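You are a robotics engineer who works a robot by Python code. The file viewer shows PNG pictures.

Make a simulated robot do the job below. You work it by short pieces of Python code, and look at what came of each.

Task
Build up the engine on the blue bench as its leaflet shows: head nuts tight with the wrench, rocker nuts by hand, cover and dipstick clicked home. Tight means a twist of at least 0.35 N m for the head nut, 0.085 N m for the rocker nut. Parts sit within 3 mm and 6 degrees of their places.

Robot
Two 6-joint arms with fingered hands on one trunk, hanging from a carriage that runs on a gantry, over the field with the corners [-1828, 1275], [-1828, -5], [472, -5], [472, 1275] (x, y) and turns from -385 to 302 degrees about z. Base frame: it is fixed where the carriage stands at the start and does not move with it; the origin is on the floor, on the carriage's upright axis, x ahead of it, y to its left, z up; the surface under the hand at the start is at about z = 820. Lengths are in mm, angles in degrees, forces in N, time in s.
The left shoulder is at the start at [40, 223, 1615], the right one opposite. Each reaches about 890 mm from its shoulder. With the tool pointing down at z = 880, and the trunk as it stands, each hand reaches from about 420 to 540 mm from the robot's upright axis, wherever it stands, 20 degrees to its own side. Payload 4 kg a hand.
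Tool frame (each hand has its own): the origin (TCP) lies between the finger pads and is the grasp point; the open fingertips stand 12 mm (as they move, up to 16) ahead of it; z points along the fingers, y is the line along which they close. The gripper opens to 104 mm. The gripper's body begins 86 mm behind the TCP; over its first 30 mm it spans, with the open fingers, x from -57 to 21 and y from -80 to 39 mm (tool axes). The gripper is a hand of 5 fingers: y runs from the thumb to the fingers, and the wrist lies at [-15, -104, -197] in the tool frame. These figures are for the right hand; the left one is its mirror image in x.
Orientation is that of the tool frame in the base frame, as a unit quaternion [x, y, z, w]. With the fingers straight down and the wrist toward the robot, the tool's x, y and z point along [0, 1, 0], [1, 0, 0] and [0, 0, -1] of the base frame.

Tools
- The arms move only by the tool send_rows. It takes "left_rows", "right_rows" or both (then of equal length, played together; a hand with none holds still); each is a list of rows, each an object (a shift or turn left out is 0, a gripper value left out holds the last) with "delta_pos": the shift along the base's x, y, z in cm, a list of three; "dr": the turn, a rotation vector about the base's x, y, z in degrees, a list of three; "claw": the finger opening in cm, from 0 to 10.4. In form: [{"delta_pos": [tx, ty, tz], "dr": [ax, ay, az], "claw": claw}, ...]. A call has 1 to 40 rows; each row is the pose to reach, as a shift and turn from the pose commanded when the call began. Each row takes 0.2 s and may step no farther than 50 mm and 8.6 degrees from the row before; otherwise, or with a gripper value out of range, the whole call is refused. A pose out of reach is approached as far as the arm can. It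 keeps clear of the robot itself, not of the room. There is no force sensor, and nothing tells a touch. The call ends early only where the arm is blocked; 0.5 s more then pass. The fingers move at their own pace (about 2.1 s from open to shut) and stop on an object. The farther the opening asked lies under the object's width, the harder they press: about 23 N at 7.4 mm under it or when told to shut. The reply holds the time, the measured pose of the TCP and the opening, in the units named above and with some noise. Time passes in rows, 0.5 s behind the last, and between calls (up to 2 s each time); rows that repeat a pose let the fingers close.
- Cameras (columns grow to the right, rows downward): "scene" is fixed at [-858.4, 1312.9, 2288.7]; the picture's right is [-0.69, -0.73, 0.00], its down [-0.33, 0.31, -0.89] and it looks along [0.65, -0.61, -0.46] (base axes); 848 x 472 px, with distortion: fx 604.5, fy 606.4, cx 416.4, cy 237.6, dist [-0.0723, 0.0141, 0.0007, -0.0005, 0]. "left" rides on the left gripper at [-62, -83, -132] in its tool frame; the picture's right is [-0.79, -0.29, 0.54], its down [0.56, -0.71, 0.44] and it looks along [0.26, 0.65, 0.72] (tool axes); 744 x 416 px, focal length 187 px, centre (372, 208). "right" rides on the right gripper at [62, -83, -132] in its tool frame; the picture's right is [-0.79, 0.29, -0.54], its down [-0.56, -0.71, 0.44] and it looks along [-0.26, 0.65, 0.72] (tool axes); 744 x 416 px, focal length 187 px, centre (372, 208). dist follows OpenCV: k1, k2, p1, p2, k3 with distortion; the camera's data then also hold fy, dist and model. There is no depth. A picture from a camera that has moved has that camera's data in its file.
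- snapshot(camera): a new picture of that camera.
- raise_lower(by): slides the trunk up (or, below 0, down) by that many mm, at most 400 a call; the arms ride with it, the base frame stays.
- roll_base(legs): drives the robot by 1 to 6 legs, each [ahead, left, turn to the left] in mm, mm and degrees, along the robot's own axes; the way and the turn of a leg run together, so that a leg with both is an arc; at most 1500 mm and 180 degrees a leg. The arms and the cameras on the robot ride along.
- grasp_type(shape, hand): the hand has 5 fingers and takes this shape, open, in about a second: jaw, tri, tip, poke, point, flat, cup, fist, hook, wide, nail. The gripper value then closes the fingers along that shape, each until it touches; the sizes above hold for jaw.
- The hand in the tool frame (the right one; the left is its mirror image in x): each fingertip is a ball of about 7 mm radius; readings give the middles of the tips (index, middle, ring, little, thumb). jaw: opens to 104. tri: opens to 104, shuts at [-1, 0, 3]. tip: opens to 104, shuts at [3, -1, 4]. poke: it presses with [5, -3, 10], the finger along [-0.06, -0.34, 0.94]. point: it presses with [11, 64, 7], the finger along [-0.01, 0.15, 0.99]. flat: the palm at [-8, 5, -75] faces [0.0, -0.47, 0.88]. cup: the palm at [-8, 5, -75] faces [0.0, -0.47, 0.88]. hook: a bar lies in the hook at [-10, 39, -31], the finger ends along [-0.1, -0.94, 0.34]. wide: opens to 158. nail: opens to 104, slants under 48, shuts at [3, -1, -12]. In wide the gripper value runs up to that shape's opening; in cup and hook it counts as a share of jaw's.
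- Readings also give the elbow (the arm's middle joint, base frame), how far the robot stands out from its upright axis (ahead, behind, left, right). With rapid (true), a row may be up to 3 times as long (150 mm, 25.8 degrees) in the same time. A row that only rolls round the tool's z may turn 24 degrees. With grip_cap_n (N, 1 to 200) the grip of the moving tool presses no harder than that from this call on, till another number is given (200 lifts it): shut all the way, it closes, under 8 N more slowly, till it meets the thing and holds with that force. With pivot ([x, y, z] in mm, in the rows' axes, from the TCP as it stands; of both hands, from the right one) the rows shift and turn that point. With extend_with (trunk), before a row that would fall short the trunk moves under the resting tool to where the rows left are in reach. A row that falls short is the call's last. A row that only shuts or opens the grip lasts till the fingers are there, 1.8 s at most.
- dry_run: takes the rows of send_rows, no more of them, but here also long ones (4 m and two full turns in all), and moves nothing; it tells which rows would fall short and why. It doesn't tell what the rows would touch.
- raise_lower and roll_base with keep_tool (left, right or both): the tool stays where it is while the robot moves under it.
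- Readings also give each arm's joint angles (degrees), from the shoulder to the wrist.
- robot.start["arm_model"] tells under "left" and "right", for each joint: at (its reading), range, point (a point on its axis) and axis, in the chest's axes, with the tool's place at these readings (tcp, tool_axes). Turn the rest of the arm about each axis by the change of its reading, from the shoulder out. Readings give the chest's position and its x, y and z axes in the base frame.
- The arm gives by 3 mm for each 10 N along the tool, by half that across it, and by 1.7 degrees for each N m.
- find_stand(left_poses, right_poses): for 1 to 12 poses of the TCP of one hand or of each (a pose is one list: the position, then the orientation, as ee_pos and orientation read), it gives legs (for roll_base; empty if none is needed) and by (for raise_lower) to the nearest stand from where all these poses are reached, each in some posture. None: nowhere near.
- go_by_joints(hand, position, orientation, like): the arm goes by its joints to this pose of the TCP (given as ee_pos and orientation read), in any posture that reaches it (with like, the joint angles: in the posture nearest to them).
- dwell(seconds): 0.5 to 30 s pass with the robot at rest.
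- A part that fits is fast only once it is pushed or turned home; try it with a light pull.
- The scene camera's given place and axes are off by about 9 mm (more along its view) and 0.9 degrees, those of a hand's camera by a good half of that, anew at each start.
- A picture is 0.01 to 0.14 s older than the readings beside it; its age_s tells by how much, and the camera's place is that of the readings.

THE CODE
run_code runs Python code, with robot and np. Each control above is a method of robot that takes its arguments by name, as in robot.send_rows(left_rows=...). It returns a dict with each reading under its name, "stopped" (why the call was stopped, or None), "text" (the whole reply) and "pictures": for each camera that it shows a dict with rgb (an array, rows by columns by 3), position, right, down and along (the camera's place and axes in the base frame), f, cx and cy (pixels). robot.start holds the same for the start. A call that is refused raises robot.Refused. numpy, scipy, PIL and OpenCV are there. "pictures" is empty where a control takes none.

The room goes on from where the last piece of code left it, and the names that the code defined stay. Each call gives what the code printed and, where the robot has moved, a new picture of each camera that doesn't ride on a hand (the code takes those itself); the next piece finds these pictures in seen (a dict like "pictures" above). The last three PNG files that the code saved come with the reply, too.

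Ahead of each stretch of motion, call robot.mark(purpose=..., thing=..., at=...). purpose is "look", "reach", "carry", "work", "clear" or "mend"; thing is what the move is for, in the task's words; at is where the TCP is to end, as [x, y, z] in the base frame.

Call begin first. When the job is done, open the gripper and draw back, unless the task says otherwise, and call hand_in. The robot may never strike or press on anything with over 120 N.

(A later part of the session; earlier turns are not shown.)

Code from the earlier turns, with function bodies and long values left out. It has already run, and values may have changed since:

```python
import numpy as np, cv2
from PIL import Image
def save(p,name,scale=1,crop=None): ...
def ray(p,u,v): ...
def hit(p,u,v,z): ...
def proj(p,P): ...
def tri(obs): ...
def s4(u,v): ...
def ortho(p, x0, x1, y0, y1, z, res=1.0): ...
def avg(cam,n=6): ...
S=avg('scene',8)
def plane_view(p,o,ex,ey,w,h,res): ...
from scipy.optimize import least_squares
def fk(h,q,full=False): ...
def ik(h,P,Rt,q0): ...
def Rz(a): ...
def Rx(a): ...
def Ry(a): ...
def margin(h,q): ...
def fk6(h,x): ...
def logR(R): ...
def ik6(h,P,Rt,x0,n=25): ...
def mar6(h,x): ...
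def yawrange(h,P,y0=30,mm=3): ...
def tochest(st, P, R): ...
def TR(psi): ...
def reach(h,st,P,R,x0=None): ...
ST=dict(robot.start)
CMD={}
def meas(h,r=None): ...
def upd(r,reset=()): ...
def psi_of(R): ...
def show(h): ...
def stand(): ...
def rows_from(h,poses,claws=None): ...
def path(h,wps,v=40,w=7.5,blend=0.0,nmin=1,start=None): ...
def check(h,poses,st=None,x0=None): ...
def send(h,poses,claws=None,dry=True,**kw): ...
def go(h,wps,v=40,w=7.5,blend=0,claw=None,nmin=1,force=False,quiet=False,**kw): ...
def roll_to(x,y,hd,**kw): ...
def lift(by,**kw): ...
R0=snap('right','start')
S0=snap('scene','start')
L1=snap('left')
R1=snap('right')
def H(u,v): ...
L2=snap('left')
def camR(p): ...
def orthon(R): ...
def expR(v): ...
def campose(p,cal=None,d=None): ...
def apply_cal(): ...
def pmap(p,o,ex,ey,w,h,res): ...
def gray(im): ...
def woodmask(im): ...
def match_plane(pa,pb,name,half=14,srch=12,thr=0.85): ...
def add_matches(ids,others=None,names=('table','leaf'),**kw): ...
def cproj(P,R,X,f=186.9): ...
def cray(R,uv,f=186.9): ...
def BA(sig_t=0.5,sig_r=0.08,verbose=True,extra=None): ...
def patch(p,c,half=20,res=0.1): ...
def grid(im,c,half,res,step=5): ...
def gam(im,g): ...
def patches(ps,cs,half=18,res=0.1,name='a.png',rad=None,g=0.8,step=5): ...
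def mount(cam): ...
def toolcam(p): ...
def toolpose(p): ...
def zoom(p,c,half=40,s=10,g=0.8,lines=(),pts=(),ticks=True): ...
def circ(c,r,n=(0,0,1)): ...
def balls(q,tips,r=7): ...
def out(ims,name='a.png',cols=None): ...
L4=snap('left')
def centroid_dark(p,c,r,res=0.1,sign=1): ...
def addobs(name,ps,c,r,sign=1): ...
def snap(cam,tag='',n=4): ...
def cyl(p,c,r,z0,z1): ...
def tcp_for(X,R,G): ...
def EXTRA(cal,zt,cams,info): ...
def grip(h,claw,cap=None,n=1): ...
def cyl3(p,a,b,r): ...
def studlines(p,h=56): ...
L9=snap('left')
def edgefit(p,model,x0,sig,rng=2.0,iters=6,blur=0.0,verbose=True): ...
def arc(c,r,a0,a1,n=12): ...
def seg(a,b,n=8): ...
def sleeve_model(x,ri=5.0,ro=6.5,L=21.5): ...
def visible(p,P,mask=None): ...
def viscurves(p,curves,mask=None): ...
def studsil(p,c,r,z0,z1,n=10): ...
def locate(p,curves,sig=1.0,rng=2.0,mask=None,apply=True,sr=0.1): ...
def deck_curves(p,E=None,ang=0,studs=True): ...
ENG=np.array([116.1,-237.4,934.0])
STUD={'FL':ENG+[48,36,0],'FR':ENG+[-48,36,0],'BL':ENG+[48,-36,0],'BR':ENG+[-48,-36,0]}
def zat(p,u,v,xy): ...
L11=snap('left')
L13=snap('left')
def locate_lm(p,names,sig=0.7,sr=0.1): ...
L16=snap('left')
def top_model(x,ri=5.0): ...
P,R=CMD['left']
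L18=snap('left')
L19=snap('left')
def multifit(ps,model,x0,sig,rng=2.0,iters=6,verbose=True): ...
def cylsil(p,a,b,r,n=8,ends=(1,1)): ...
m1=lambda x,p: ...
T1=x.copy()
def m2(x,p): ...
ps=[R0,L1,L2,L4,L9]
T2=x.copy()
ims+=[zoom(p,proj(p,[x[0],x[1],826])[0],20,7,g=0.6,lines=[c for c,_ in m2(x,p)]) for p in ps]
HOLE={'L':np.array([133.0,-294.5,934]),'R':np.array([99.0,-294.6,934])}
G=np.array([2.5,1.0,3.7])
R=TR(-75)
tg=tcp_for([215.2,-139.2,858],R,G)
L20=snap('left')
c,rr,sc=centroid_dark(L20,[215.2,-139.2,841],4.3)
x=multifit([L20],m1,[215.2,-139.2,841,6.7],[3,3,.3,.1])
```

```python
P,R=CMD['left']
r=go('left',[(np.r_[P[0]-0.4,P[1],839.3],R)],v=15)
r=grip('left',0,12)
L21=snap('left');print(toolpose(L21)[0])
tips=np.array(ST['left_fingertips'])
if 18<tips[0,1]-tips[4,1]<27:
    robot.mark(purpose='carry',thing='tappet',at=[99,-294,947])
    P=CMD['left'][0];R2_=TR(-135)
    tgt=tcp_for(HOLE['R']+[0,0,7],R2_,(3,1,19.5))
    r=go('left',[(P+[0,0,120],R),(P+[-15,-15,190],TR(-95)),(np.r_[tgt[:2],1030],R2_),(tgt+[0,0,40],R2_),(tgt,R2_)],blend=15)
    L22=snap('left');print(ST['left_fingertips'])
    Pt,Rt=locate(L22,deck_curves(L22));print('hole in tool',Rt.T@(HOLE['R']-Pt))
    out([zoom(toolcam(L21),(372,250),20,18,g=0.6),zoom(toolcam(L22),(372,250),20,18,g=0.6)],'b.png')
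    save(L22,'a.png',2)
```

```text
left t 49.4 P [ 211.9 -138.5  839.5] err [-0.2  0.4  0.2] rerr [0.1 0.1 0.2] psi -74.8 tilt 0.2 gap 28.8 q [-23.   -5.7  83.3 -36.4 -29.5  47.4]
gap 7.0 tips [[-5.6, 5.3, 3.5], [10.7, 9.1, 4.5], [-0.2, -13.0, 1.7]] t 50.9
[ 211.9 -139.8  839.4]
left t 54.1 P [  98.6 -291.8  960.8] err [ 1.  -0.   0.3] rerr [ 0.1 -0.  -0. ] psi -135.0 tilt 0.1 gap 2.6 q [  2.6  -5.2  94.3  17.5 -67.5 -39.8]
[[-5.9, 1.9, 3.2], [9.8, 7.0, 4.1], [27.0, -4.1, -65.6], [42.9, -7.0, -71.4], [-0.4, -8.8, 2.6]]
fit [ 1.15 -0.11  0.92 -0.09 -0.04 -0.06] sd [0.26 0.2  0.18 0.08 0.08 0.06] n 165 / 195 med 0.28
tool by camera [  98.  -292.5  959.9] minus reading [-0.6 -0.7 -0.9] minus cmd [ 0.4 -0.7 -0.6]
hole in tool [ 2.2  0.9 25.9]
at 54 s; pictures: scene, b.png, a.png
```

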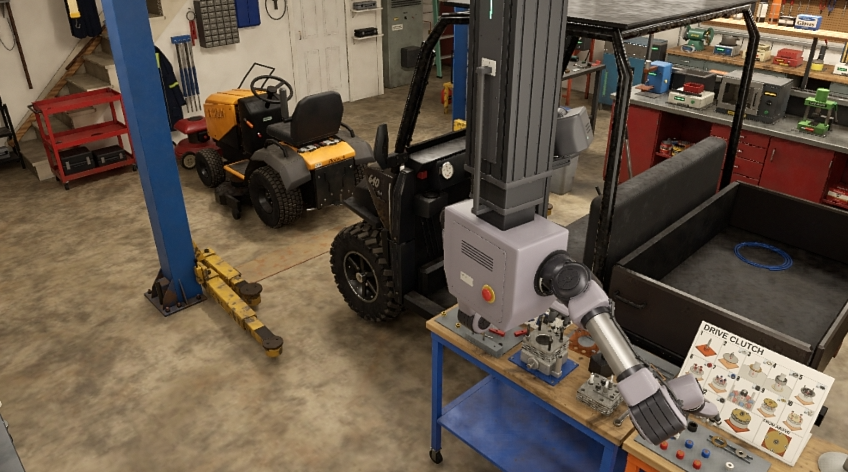

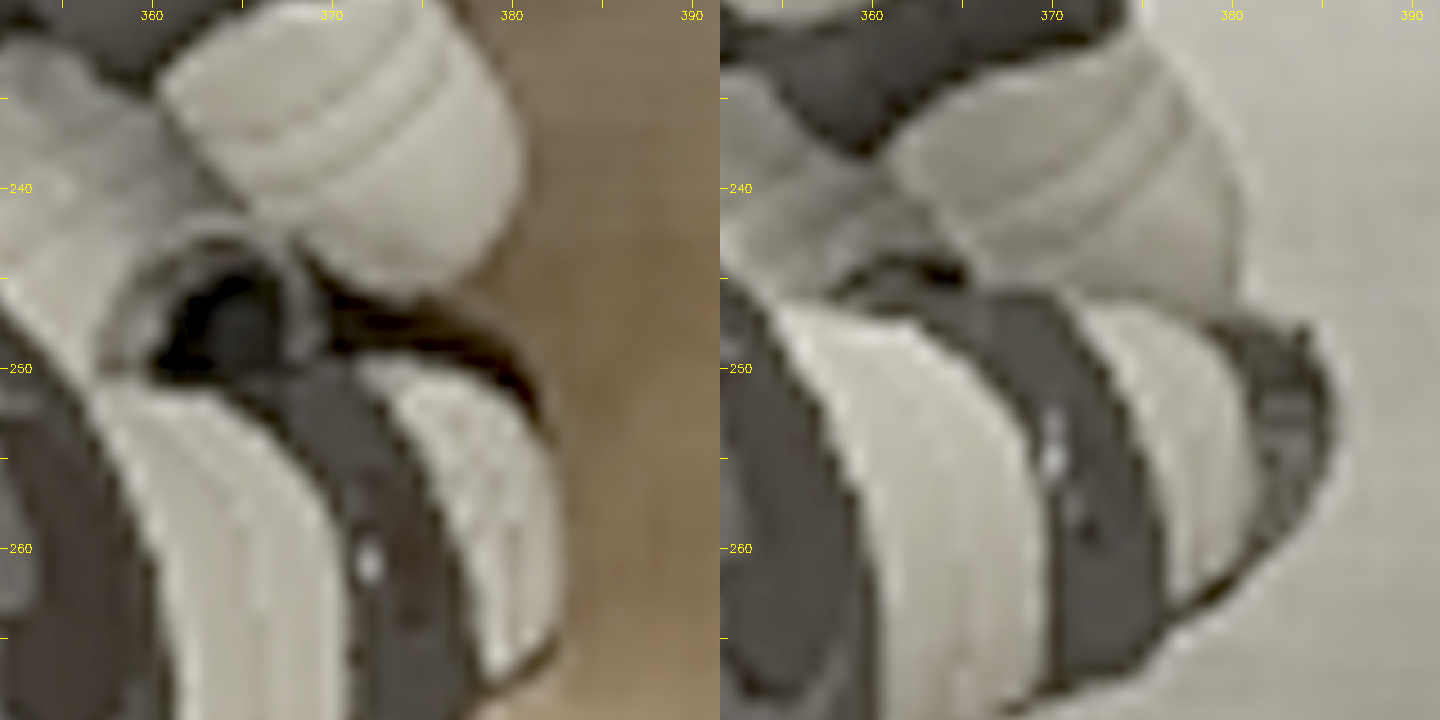

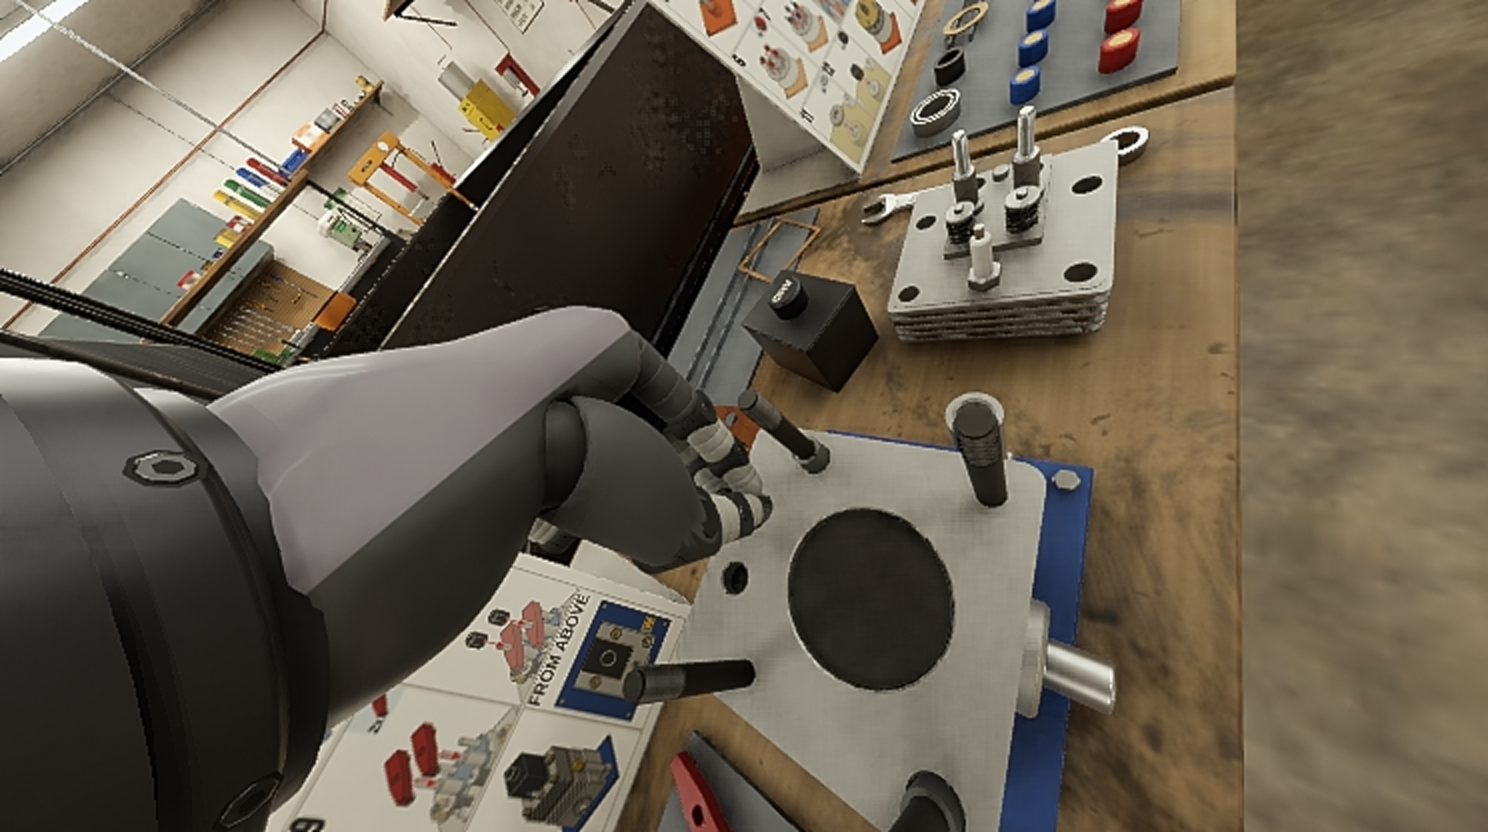

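```python
S2=snap('scene',n=8);R3=snap('right')
print(proj(R3,[99,-294,950]),proj(S2,[99,-294,950]))
out([zoom(S2,(545,325),40,9,g=0.6),zoom(toolcam(L22),(368,248),15,24,g=0.6)],'a.png')
save(R3,'b.png',2)
```

```text
[[-178.3 -180.5]] [[555.5 339.3]]
at 54 s; pictures: a.png, b.png
```

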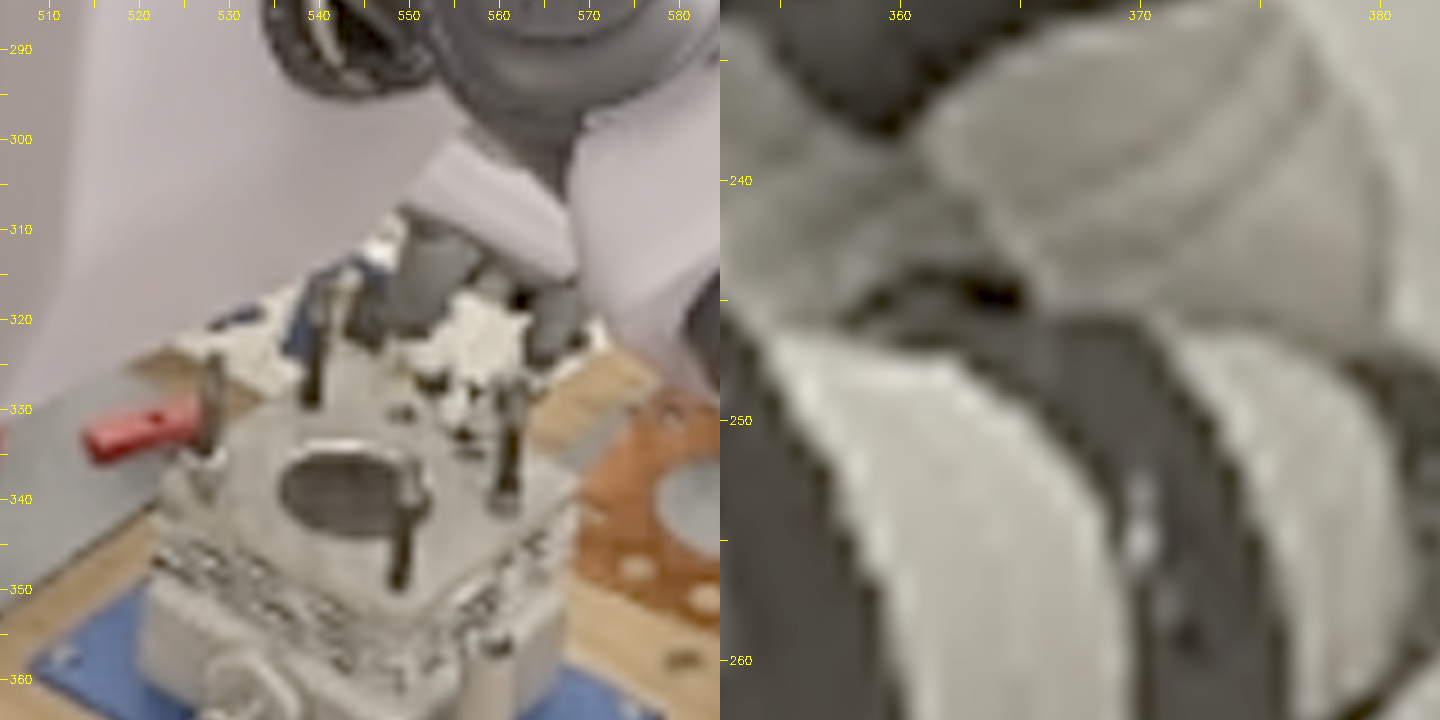

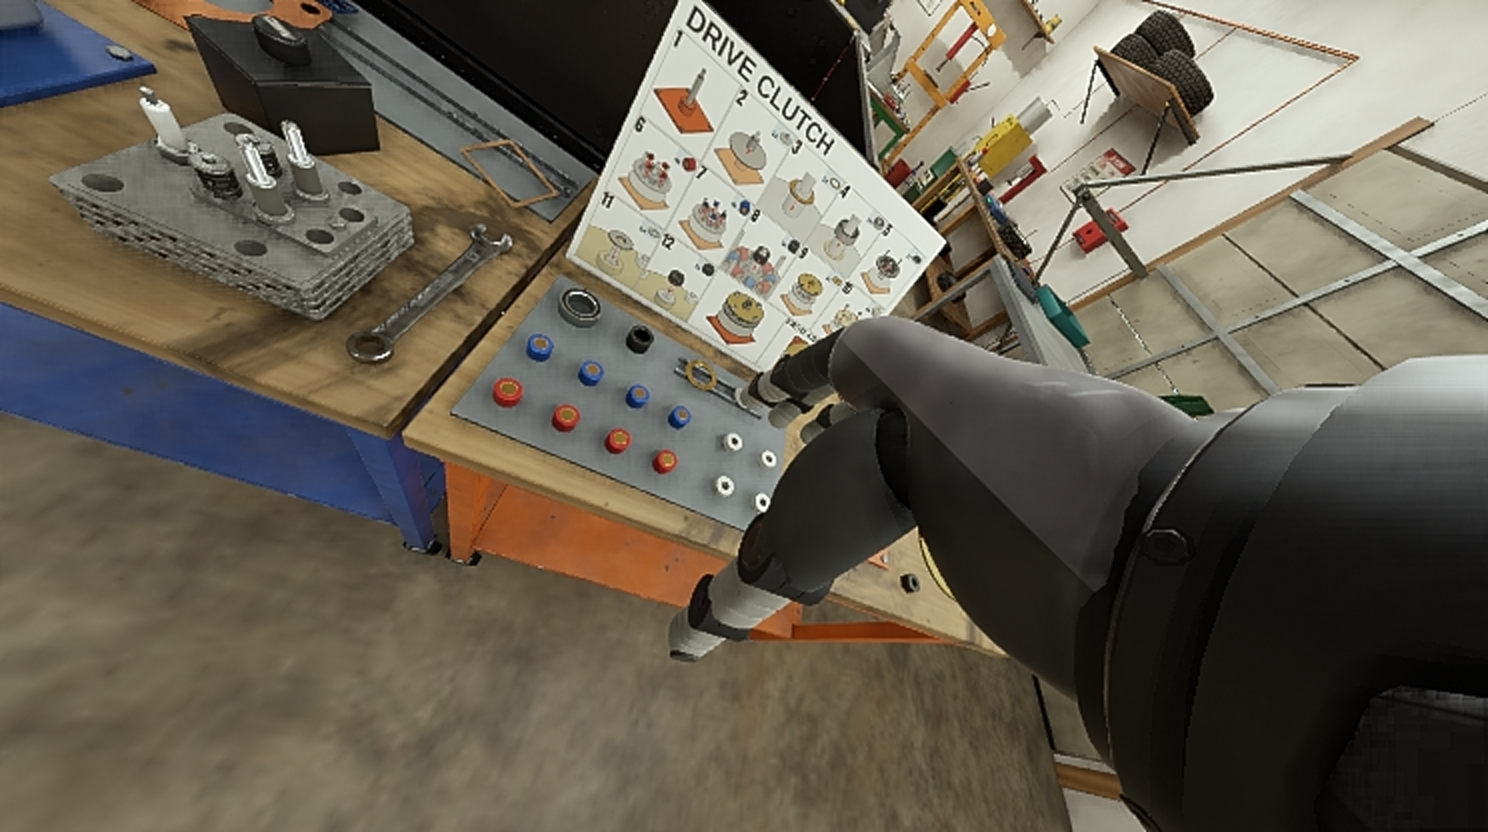

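```python
out([zoom(S0,(510,355),45,8,g=0.7),zoom(S2,(510,355),45,8,g=0.7)],'a.png')
d=np.abs(S2['rgb'].astype(int)-S0['rgb']).sum(2)
save(S2,'b.png',3,(380,250,700,472))
save(L22,'c.png',4,(400,150,744,416))
```

```text
at 54 s; pictures: a.png, b.png, c.png
```

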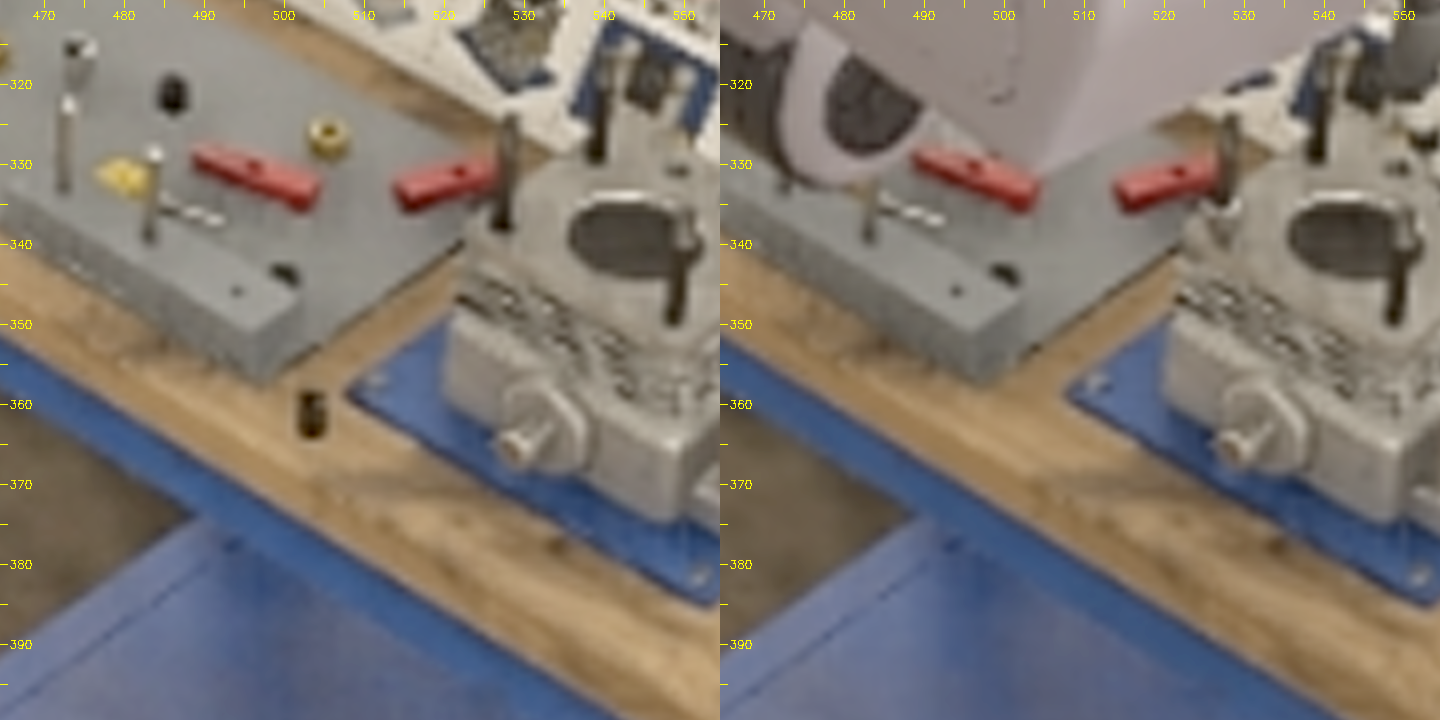

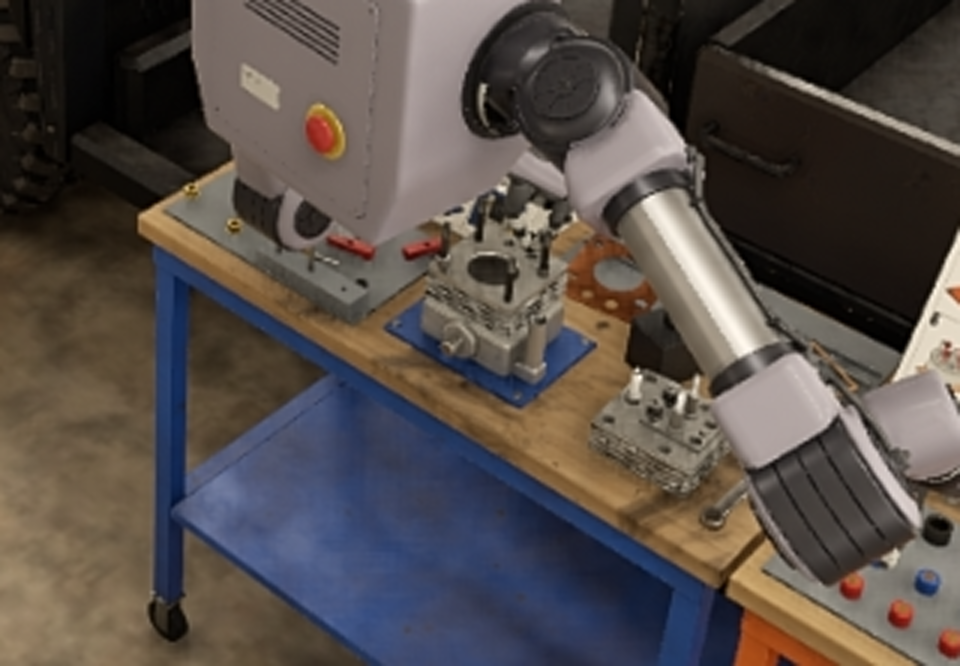

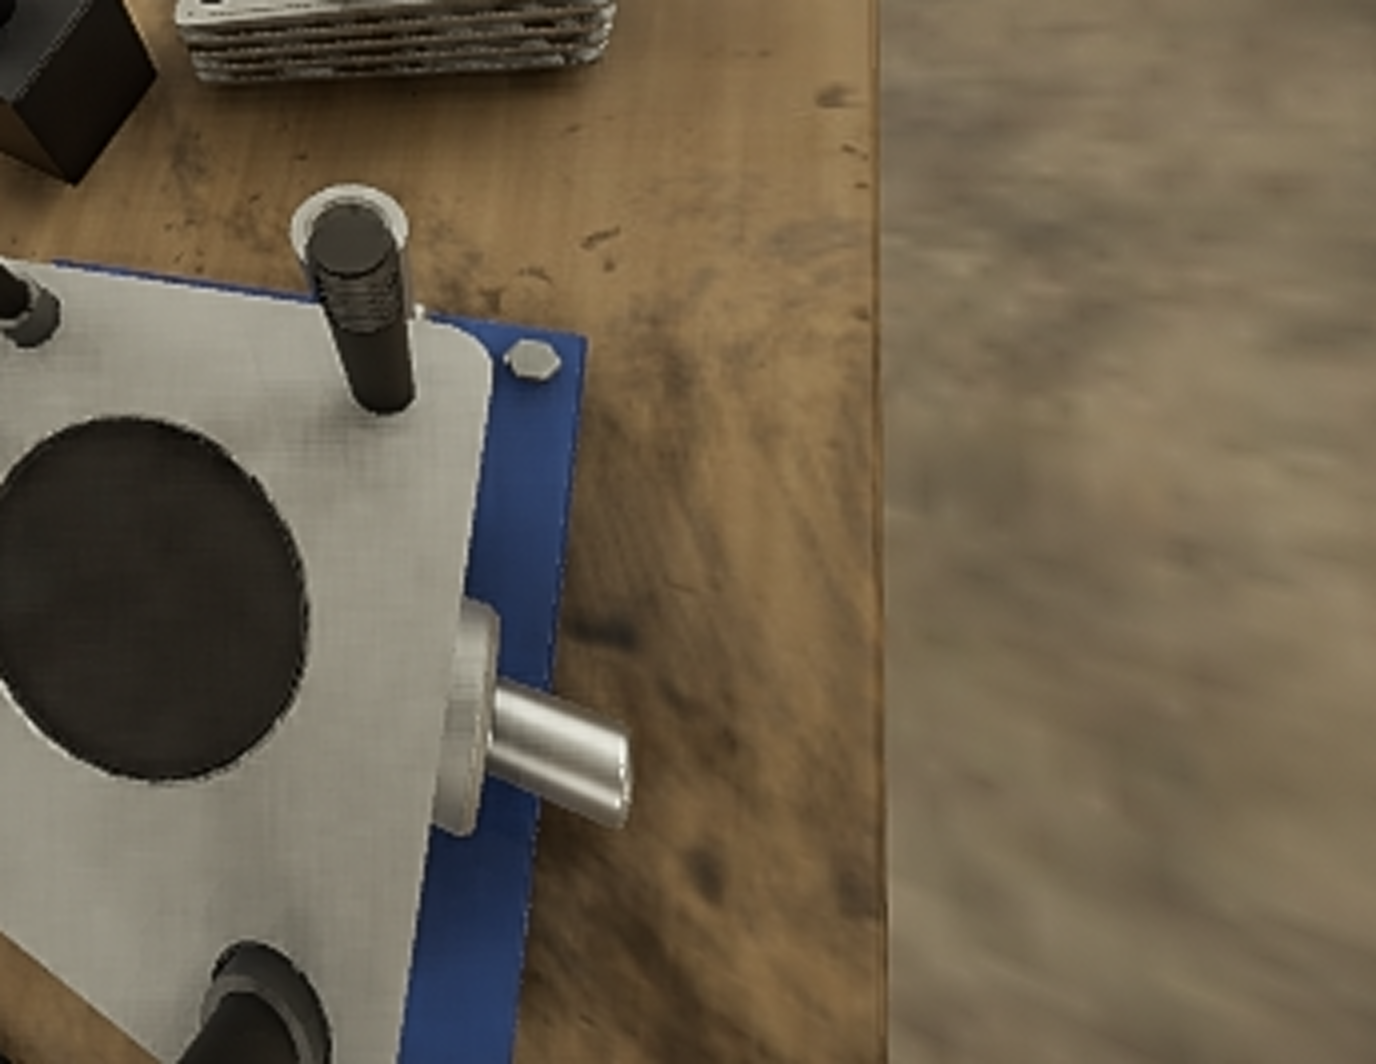

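```python
def diffim(a,b):
    A=cv2.GaussianBlur(a['rgb'].astype(np.float32),(0,0),0.8);B=cv2.GaussianBlur(b['rgb'].astype(np.float32),(0,0),0.8)
    A*=np.median(B[:200,:400].reshape(-1,3)/np.maximum(A[:200,:400].reshape(-1,3),1),0)
    return np.clip(128+3*(B-A),0,255).astype(np.uint8)
save(diffim(S0,S2),'a.png',3,(330,230,780,472))
out([zoom(L22,(367,288),20,15,g=0.6),zoom(L19,(388,325),20,15,g=0.6),zoom(L22,(335,300),60,5,g=0.6)],'b.png')
save(L22,'c.png',4,(300,20,620,260))
```

```text
at 54 s; pictures: a.png, b.png, c.png
```

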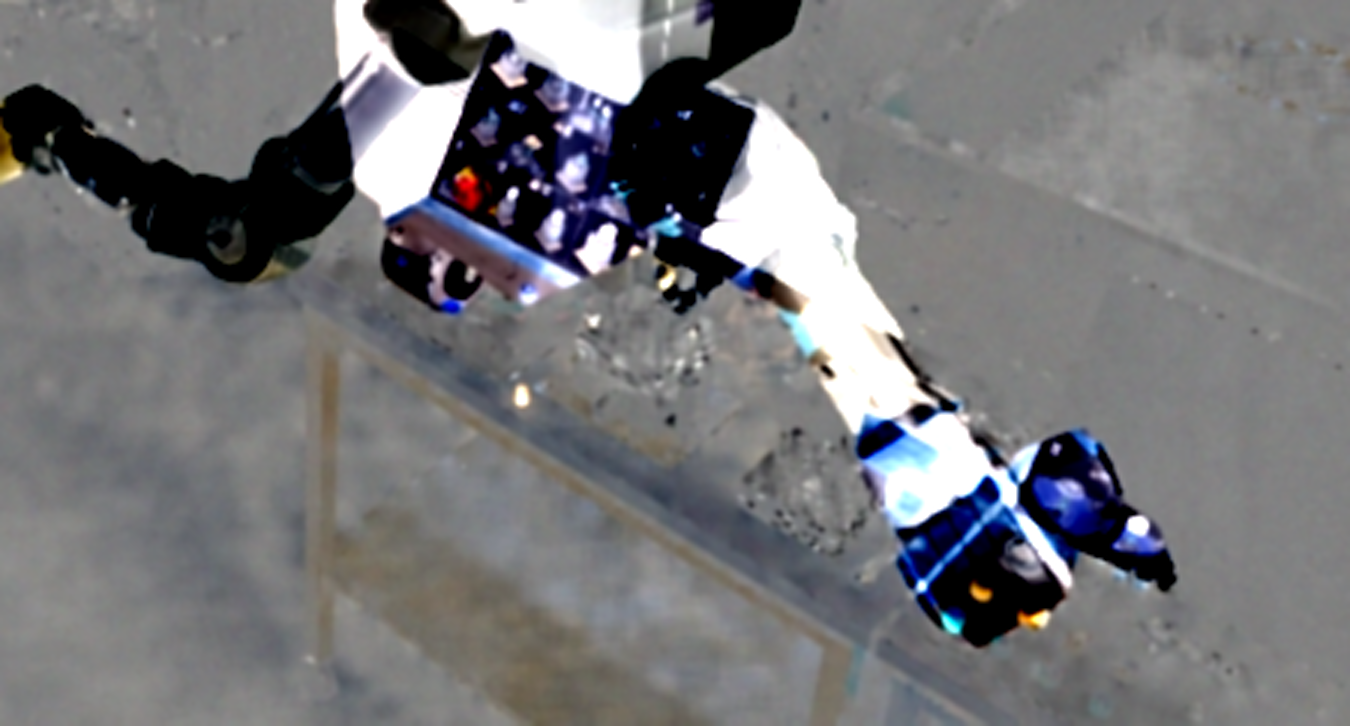

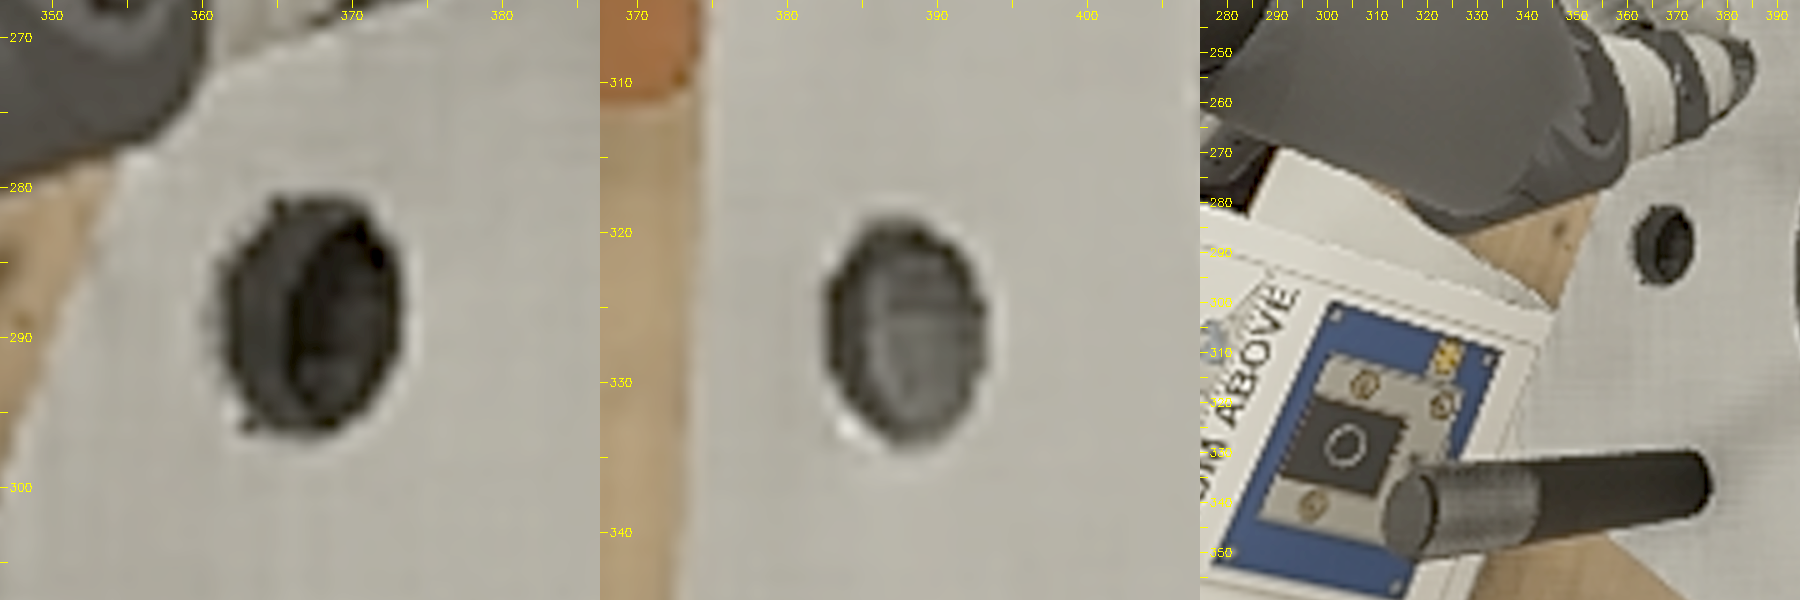

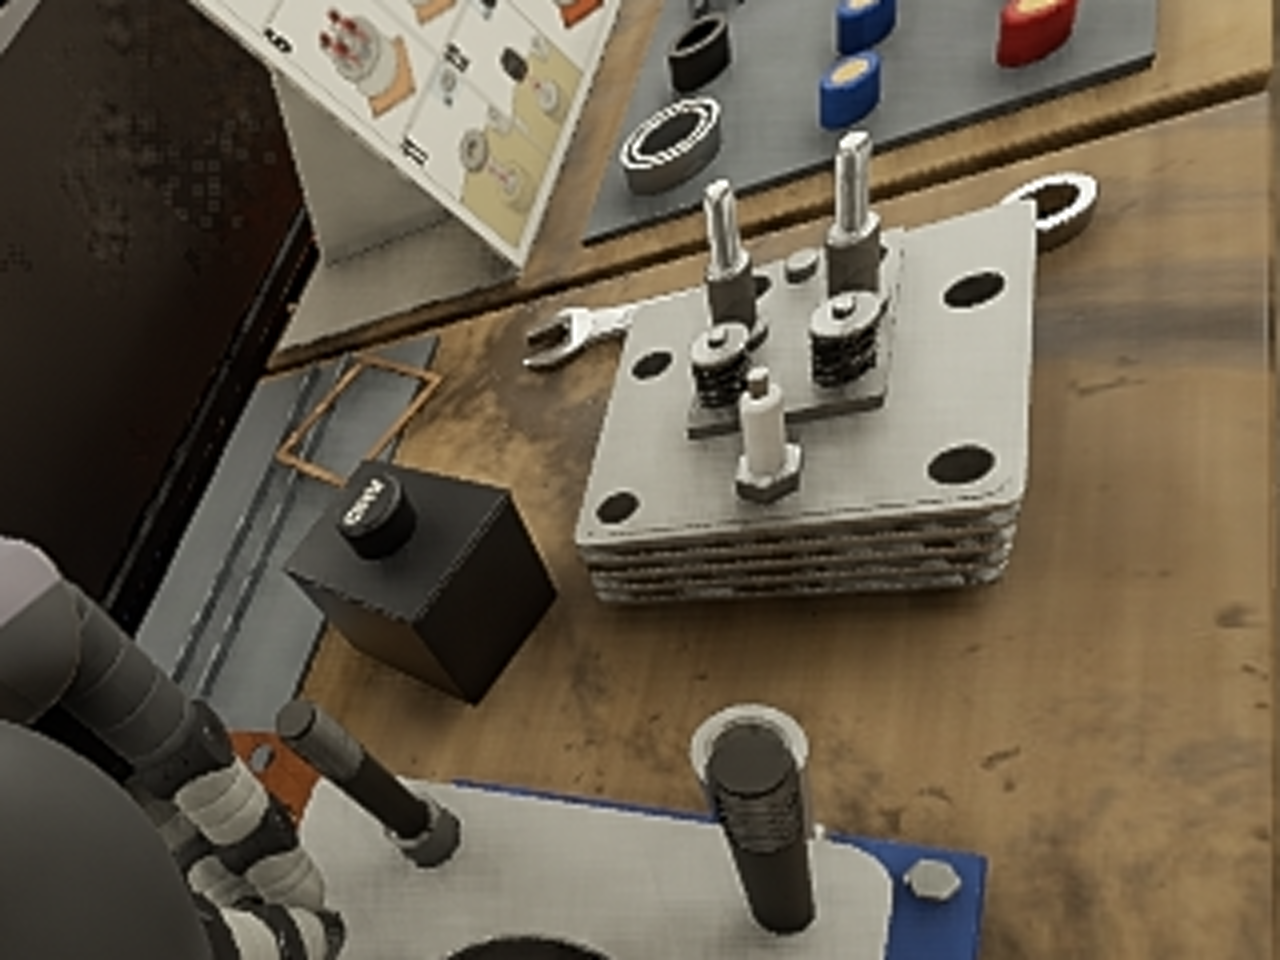

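```python
L23=snap('left',n=16);L23['d']=L22['d'].copy();apply_cal()
patches([L2,L16,L18,L19,L23],[HOLE['L'],HOLE['R']],half=12,res=0.08,g=0.55,name='a.png')
S3=snap('scene',n=16)
out([zoom(S,(553,330),14,25,g=0.7),zoom(S3,(553,330),14,25,g=0.7)],'b.png')
```

```text
at 54 s; pictures: a.png, b.png
```

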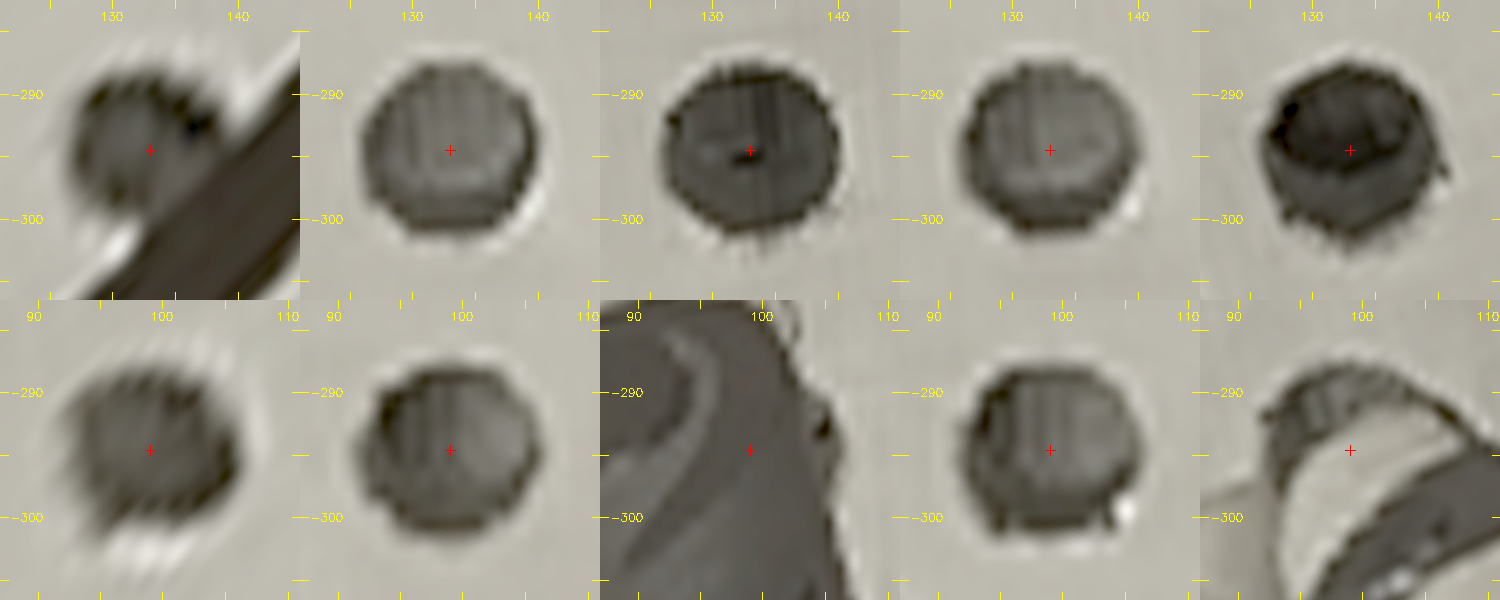

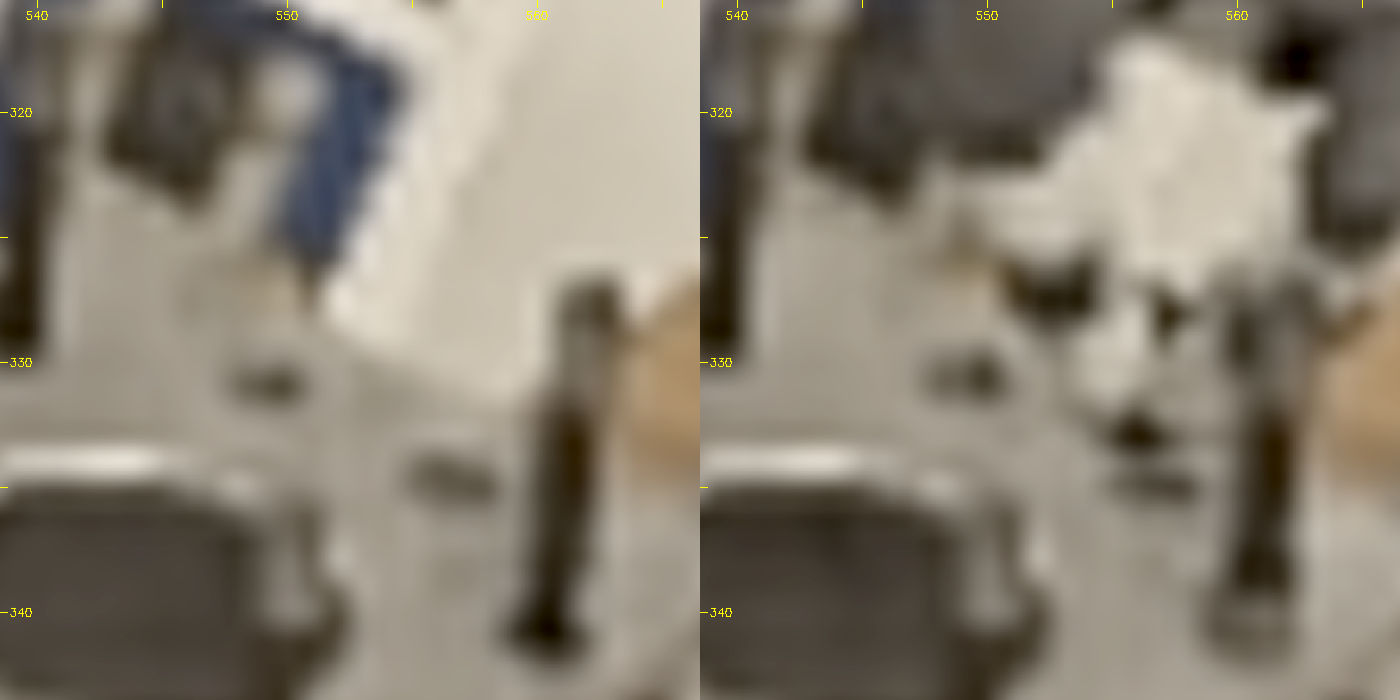

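```python
r=grip('left',0,4,n=2)
L24=snap('left',n=8);S4=snap('scene',n=16)
out([zoom(toolcam(L24),(370,250),20,18,g=0.6),zoom(S4,(553,330),15,24,g=0.7)],'b.png')
```

```text
gap 3.2 tips [[-6.4, 3.2, 3.1], [9.8, 7.0, 4.1], [1.1, -12.3, 3.8]] t 54.9
at 55 s; pictures: scene, b.png
```

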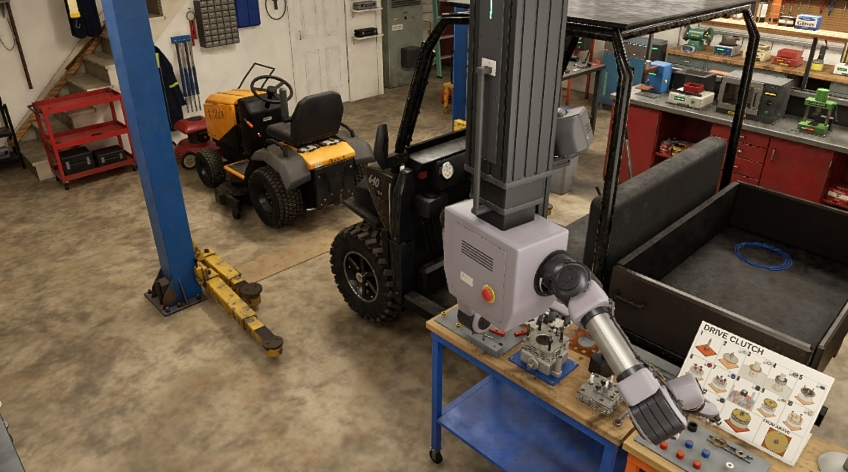

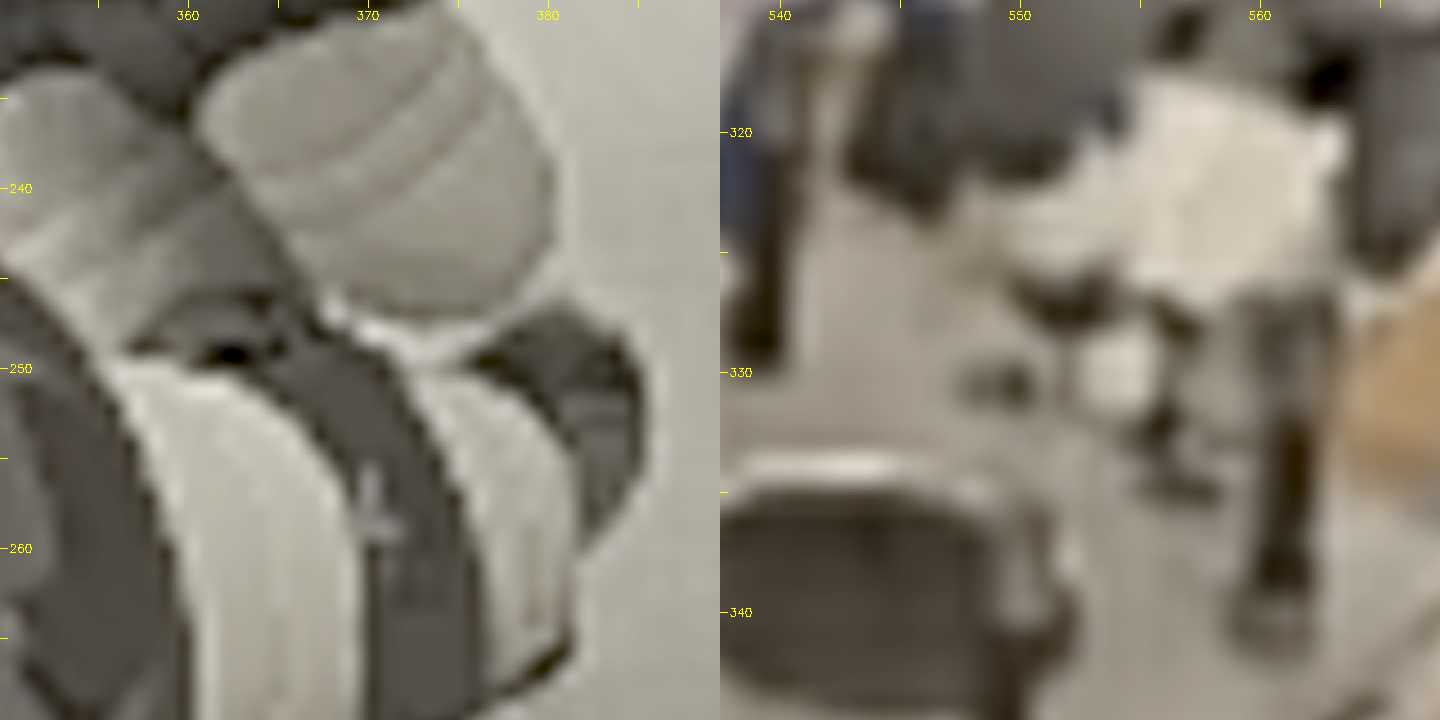

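```python
q=toolcam(L24)
for z in(-2,1): print(hit(q,362.2,252.8,z))
def orthog(p,x0,x1,y0,y1,z,res,step=50,g=0.8):
    im=gam(ortho(p,x0,x1,y0,y1,z,res),g).copy()
    for x in np.arange(np.ceil(x0/step)*step,x1,step):
        u=int((x-x0)/res);cv2.line(im,(u,0),(u,10),(255,255,0),1);cv2.putText(im,'%d'%x,(u-14,22),0,0.4,(255,255,0),1)
        for y in np.arange(np.ceil(y0/step)*step,y1,step): cv2.drawMarker(im,(u,int((y1-y)/res)),(0,255,255),cv2.MARKER_CROSS,5,1)
    for y in np.arange(np.ceil(y0/step)*step,y1,step):
        v=int((y1-y)/res);cv2.line(im,(0,v),(10,v),(255,255,0),1);cv2.putText(im,'%d'%y,(12,v+4),0,0.4,(255,255,0),1)
    return im
out([orthog(R1,-300,200,-640,-100,823,0.65),orthog(L1,-300,200,-640,-100,823,0.65)],'a.png')
for n,obs in dict(plug=[(L22,*H(980,228)),(R3,*H(147,92))],rsA=[(L22,*H(1026,109)),(R3,*H(245,139))],rsB=[(L22,*H(960,133)),(R3,*H(287,124))],knob=[(L22,*H(786,289)),(R3,*H(273,30))],
   hA=[(L22,*H(1080,272)),(R3,*H(102,183))],hB=[(L22,*H(908,293)),(R3,*H(237,128))],hC=[(L22,*H(1087,184)),(R3,*H(251,248))],hD=[(L22,*H(926,221)),(R3,*H(349,188))],
   tube=[(L9,421.5,181),(L16,*H(907,472)),(L11,400.5,150)]).items():
    X,e=tri(obs);print(n,X,np.array(e))
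```

```text
[ 5.2 -4.5 -2. ]
[ 6.9 -2.7  1. ]
plug [ -96.2 -232.9  907.2] [0.7 0.7]
rsA [-160.2 -219.1  928. ] [1.2 1.2]
rsB [-159.2 -251.5  927. ] [0.3 0.3]
knob [ -70.1 -358.8  905. ] [1. 1.]
hA [ -94.7 -185.   862.9] [0.3 0.3]
hB [ -91.  -281.2  863.9] [0.2 0.2]
hC [-166.8 -187.5  863.3] [0.4 0.4]
hD [-163.4 -283.3  863.7] [0.1 0.1]
tube [  29.4 -214.3  918.5] [0.5 0.2 0.5]
at 55 s; pictures: a.png
```

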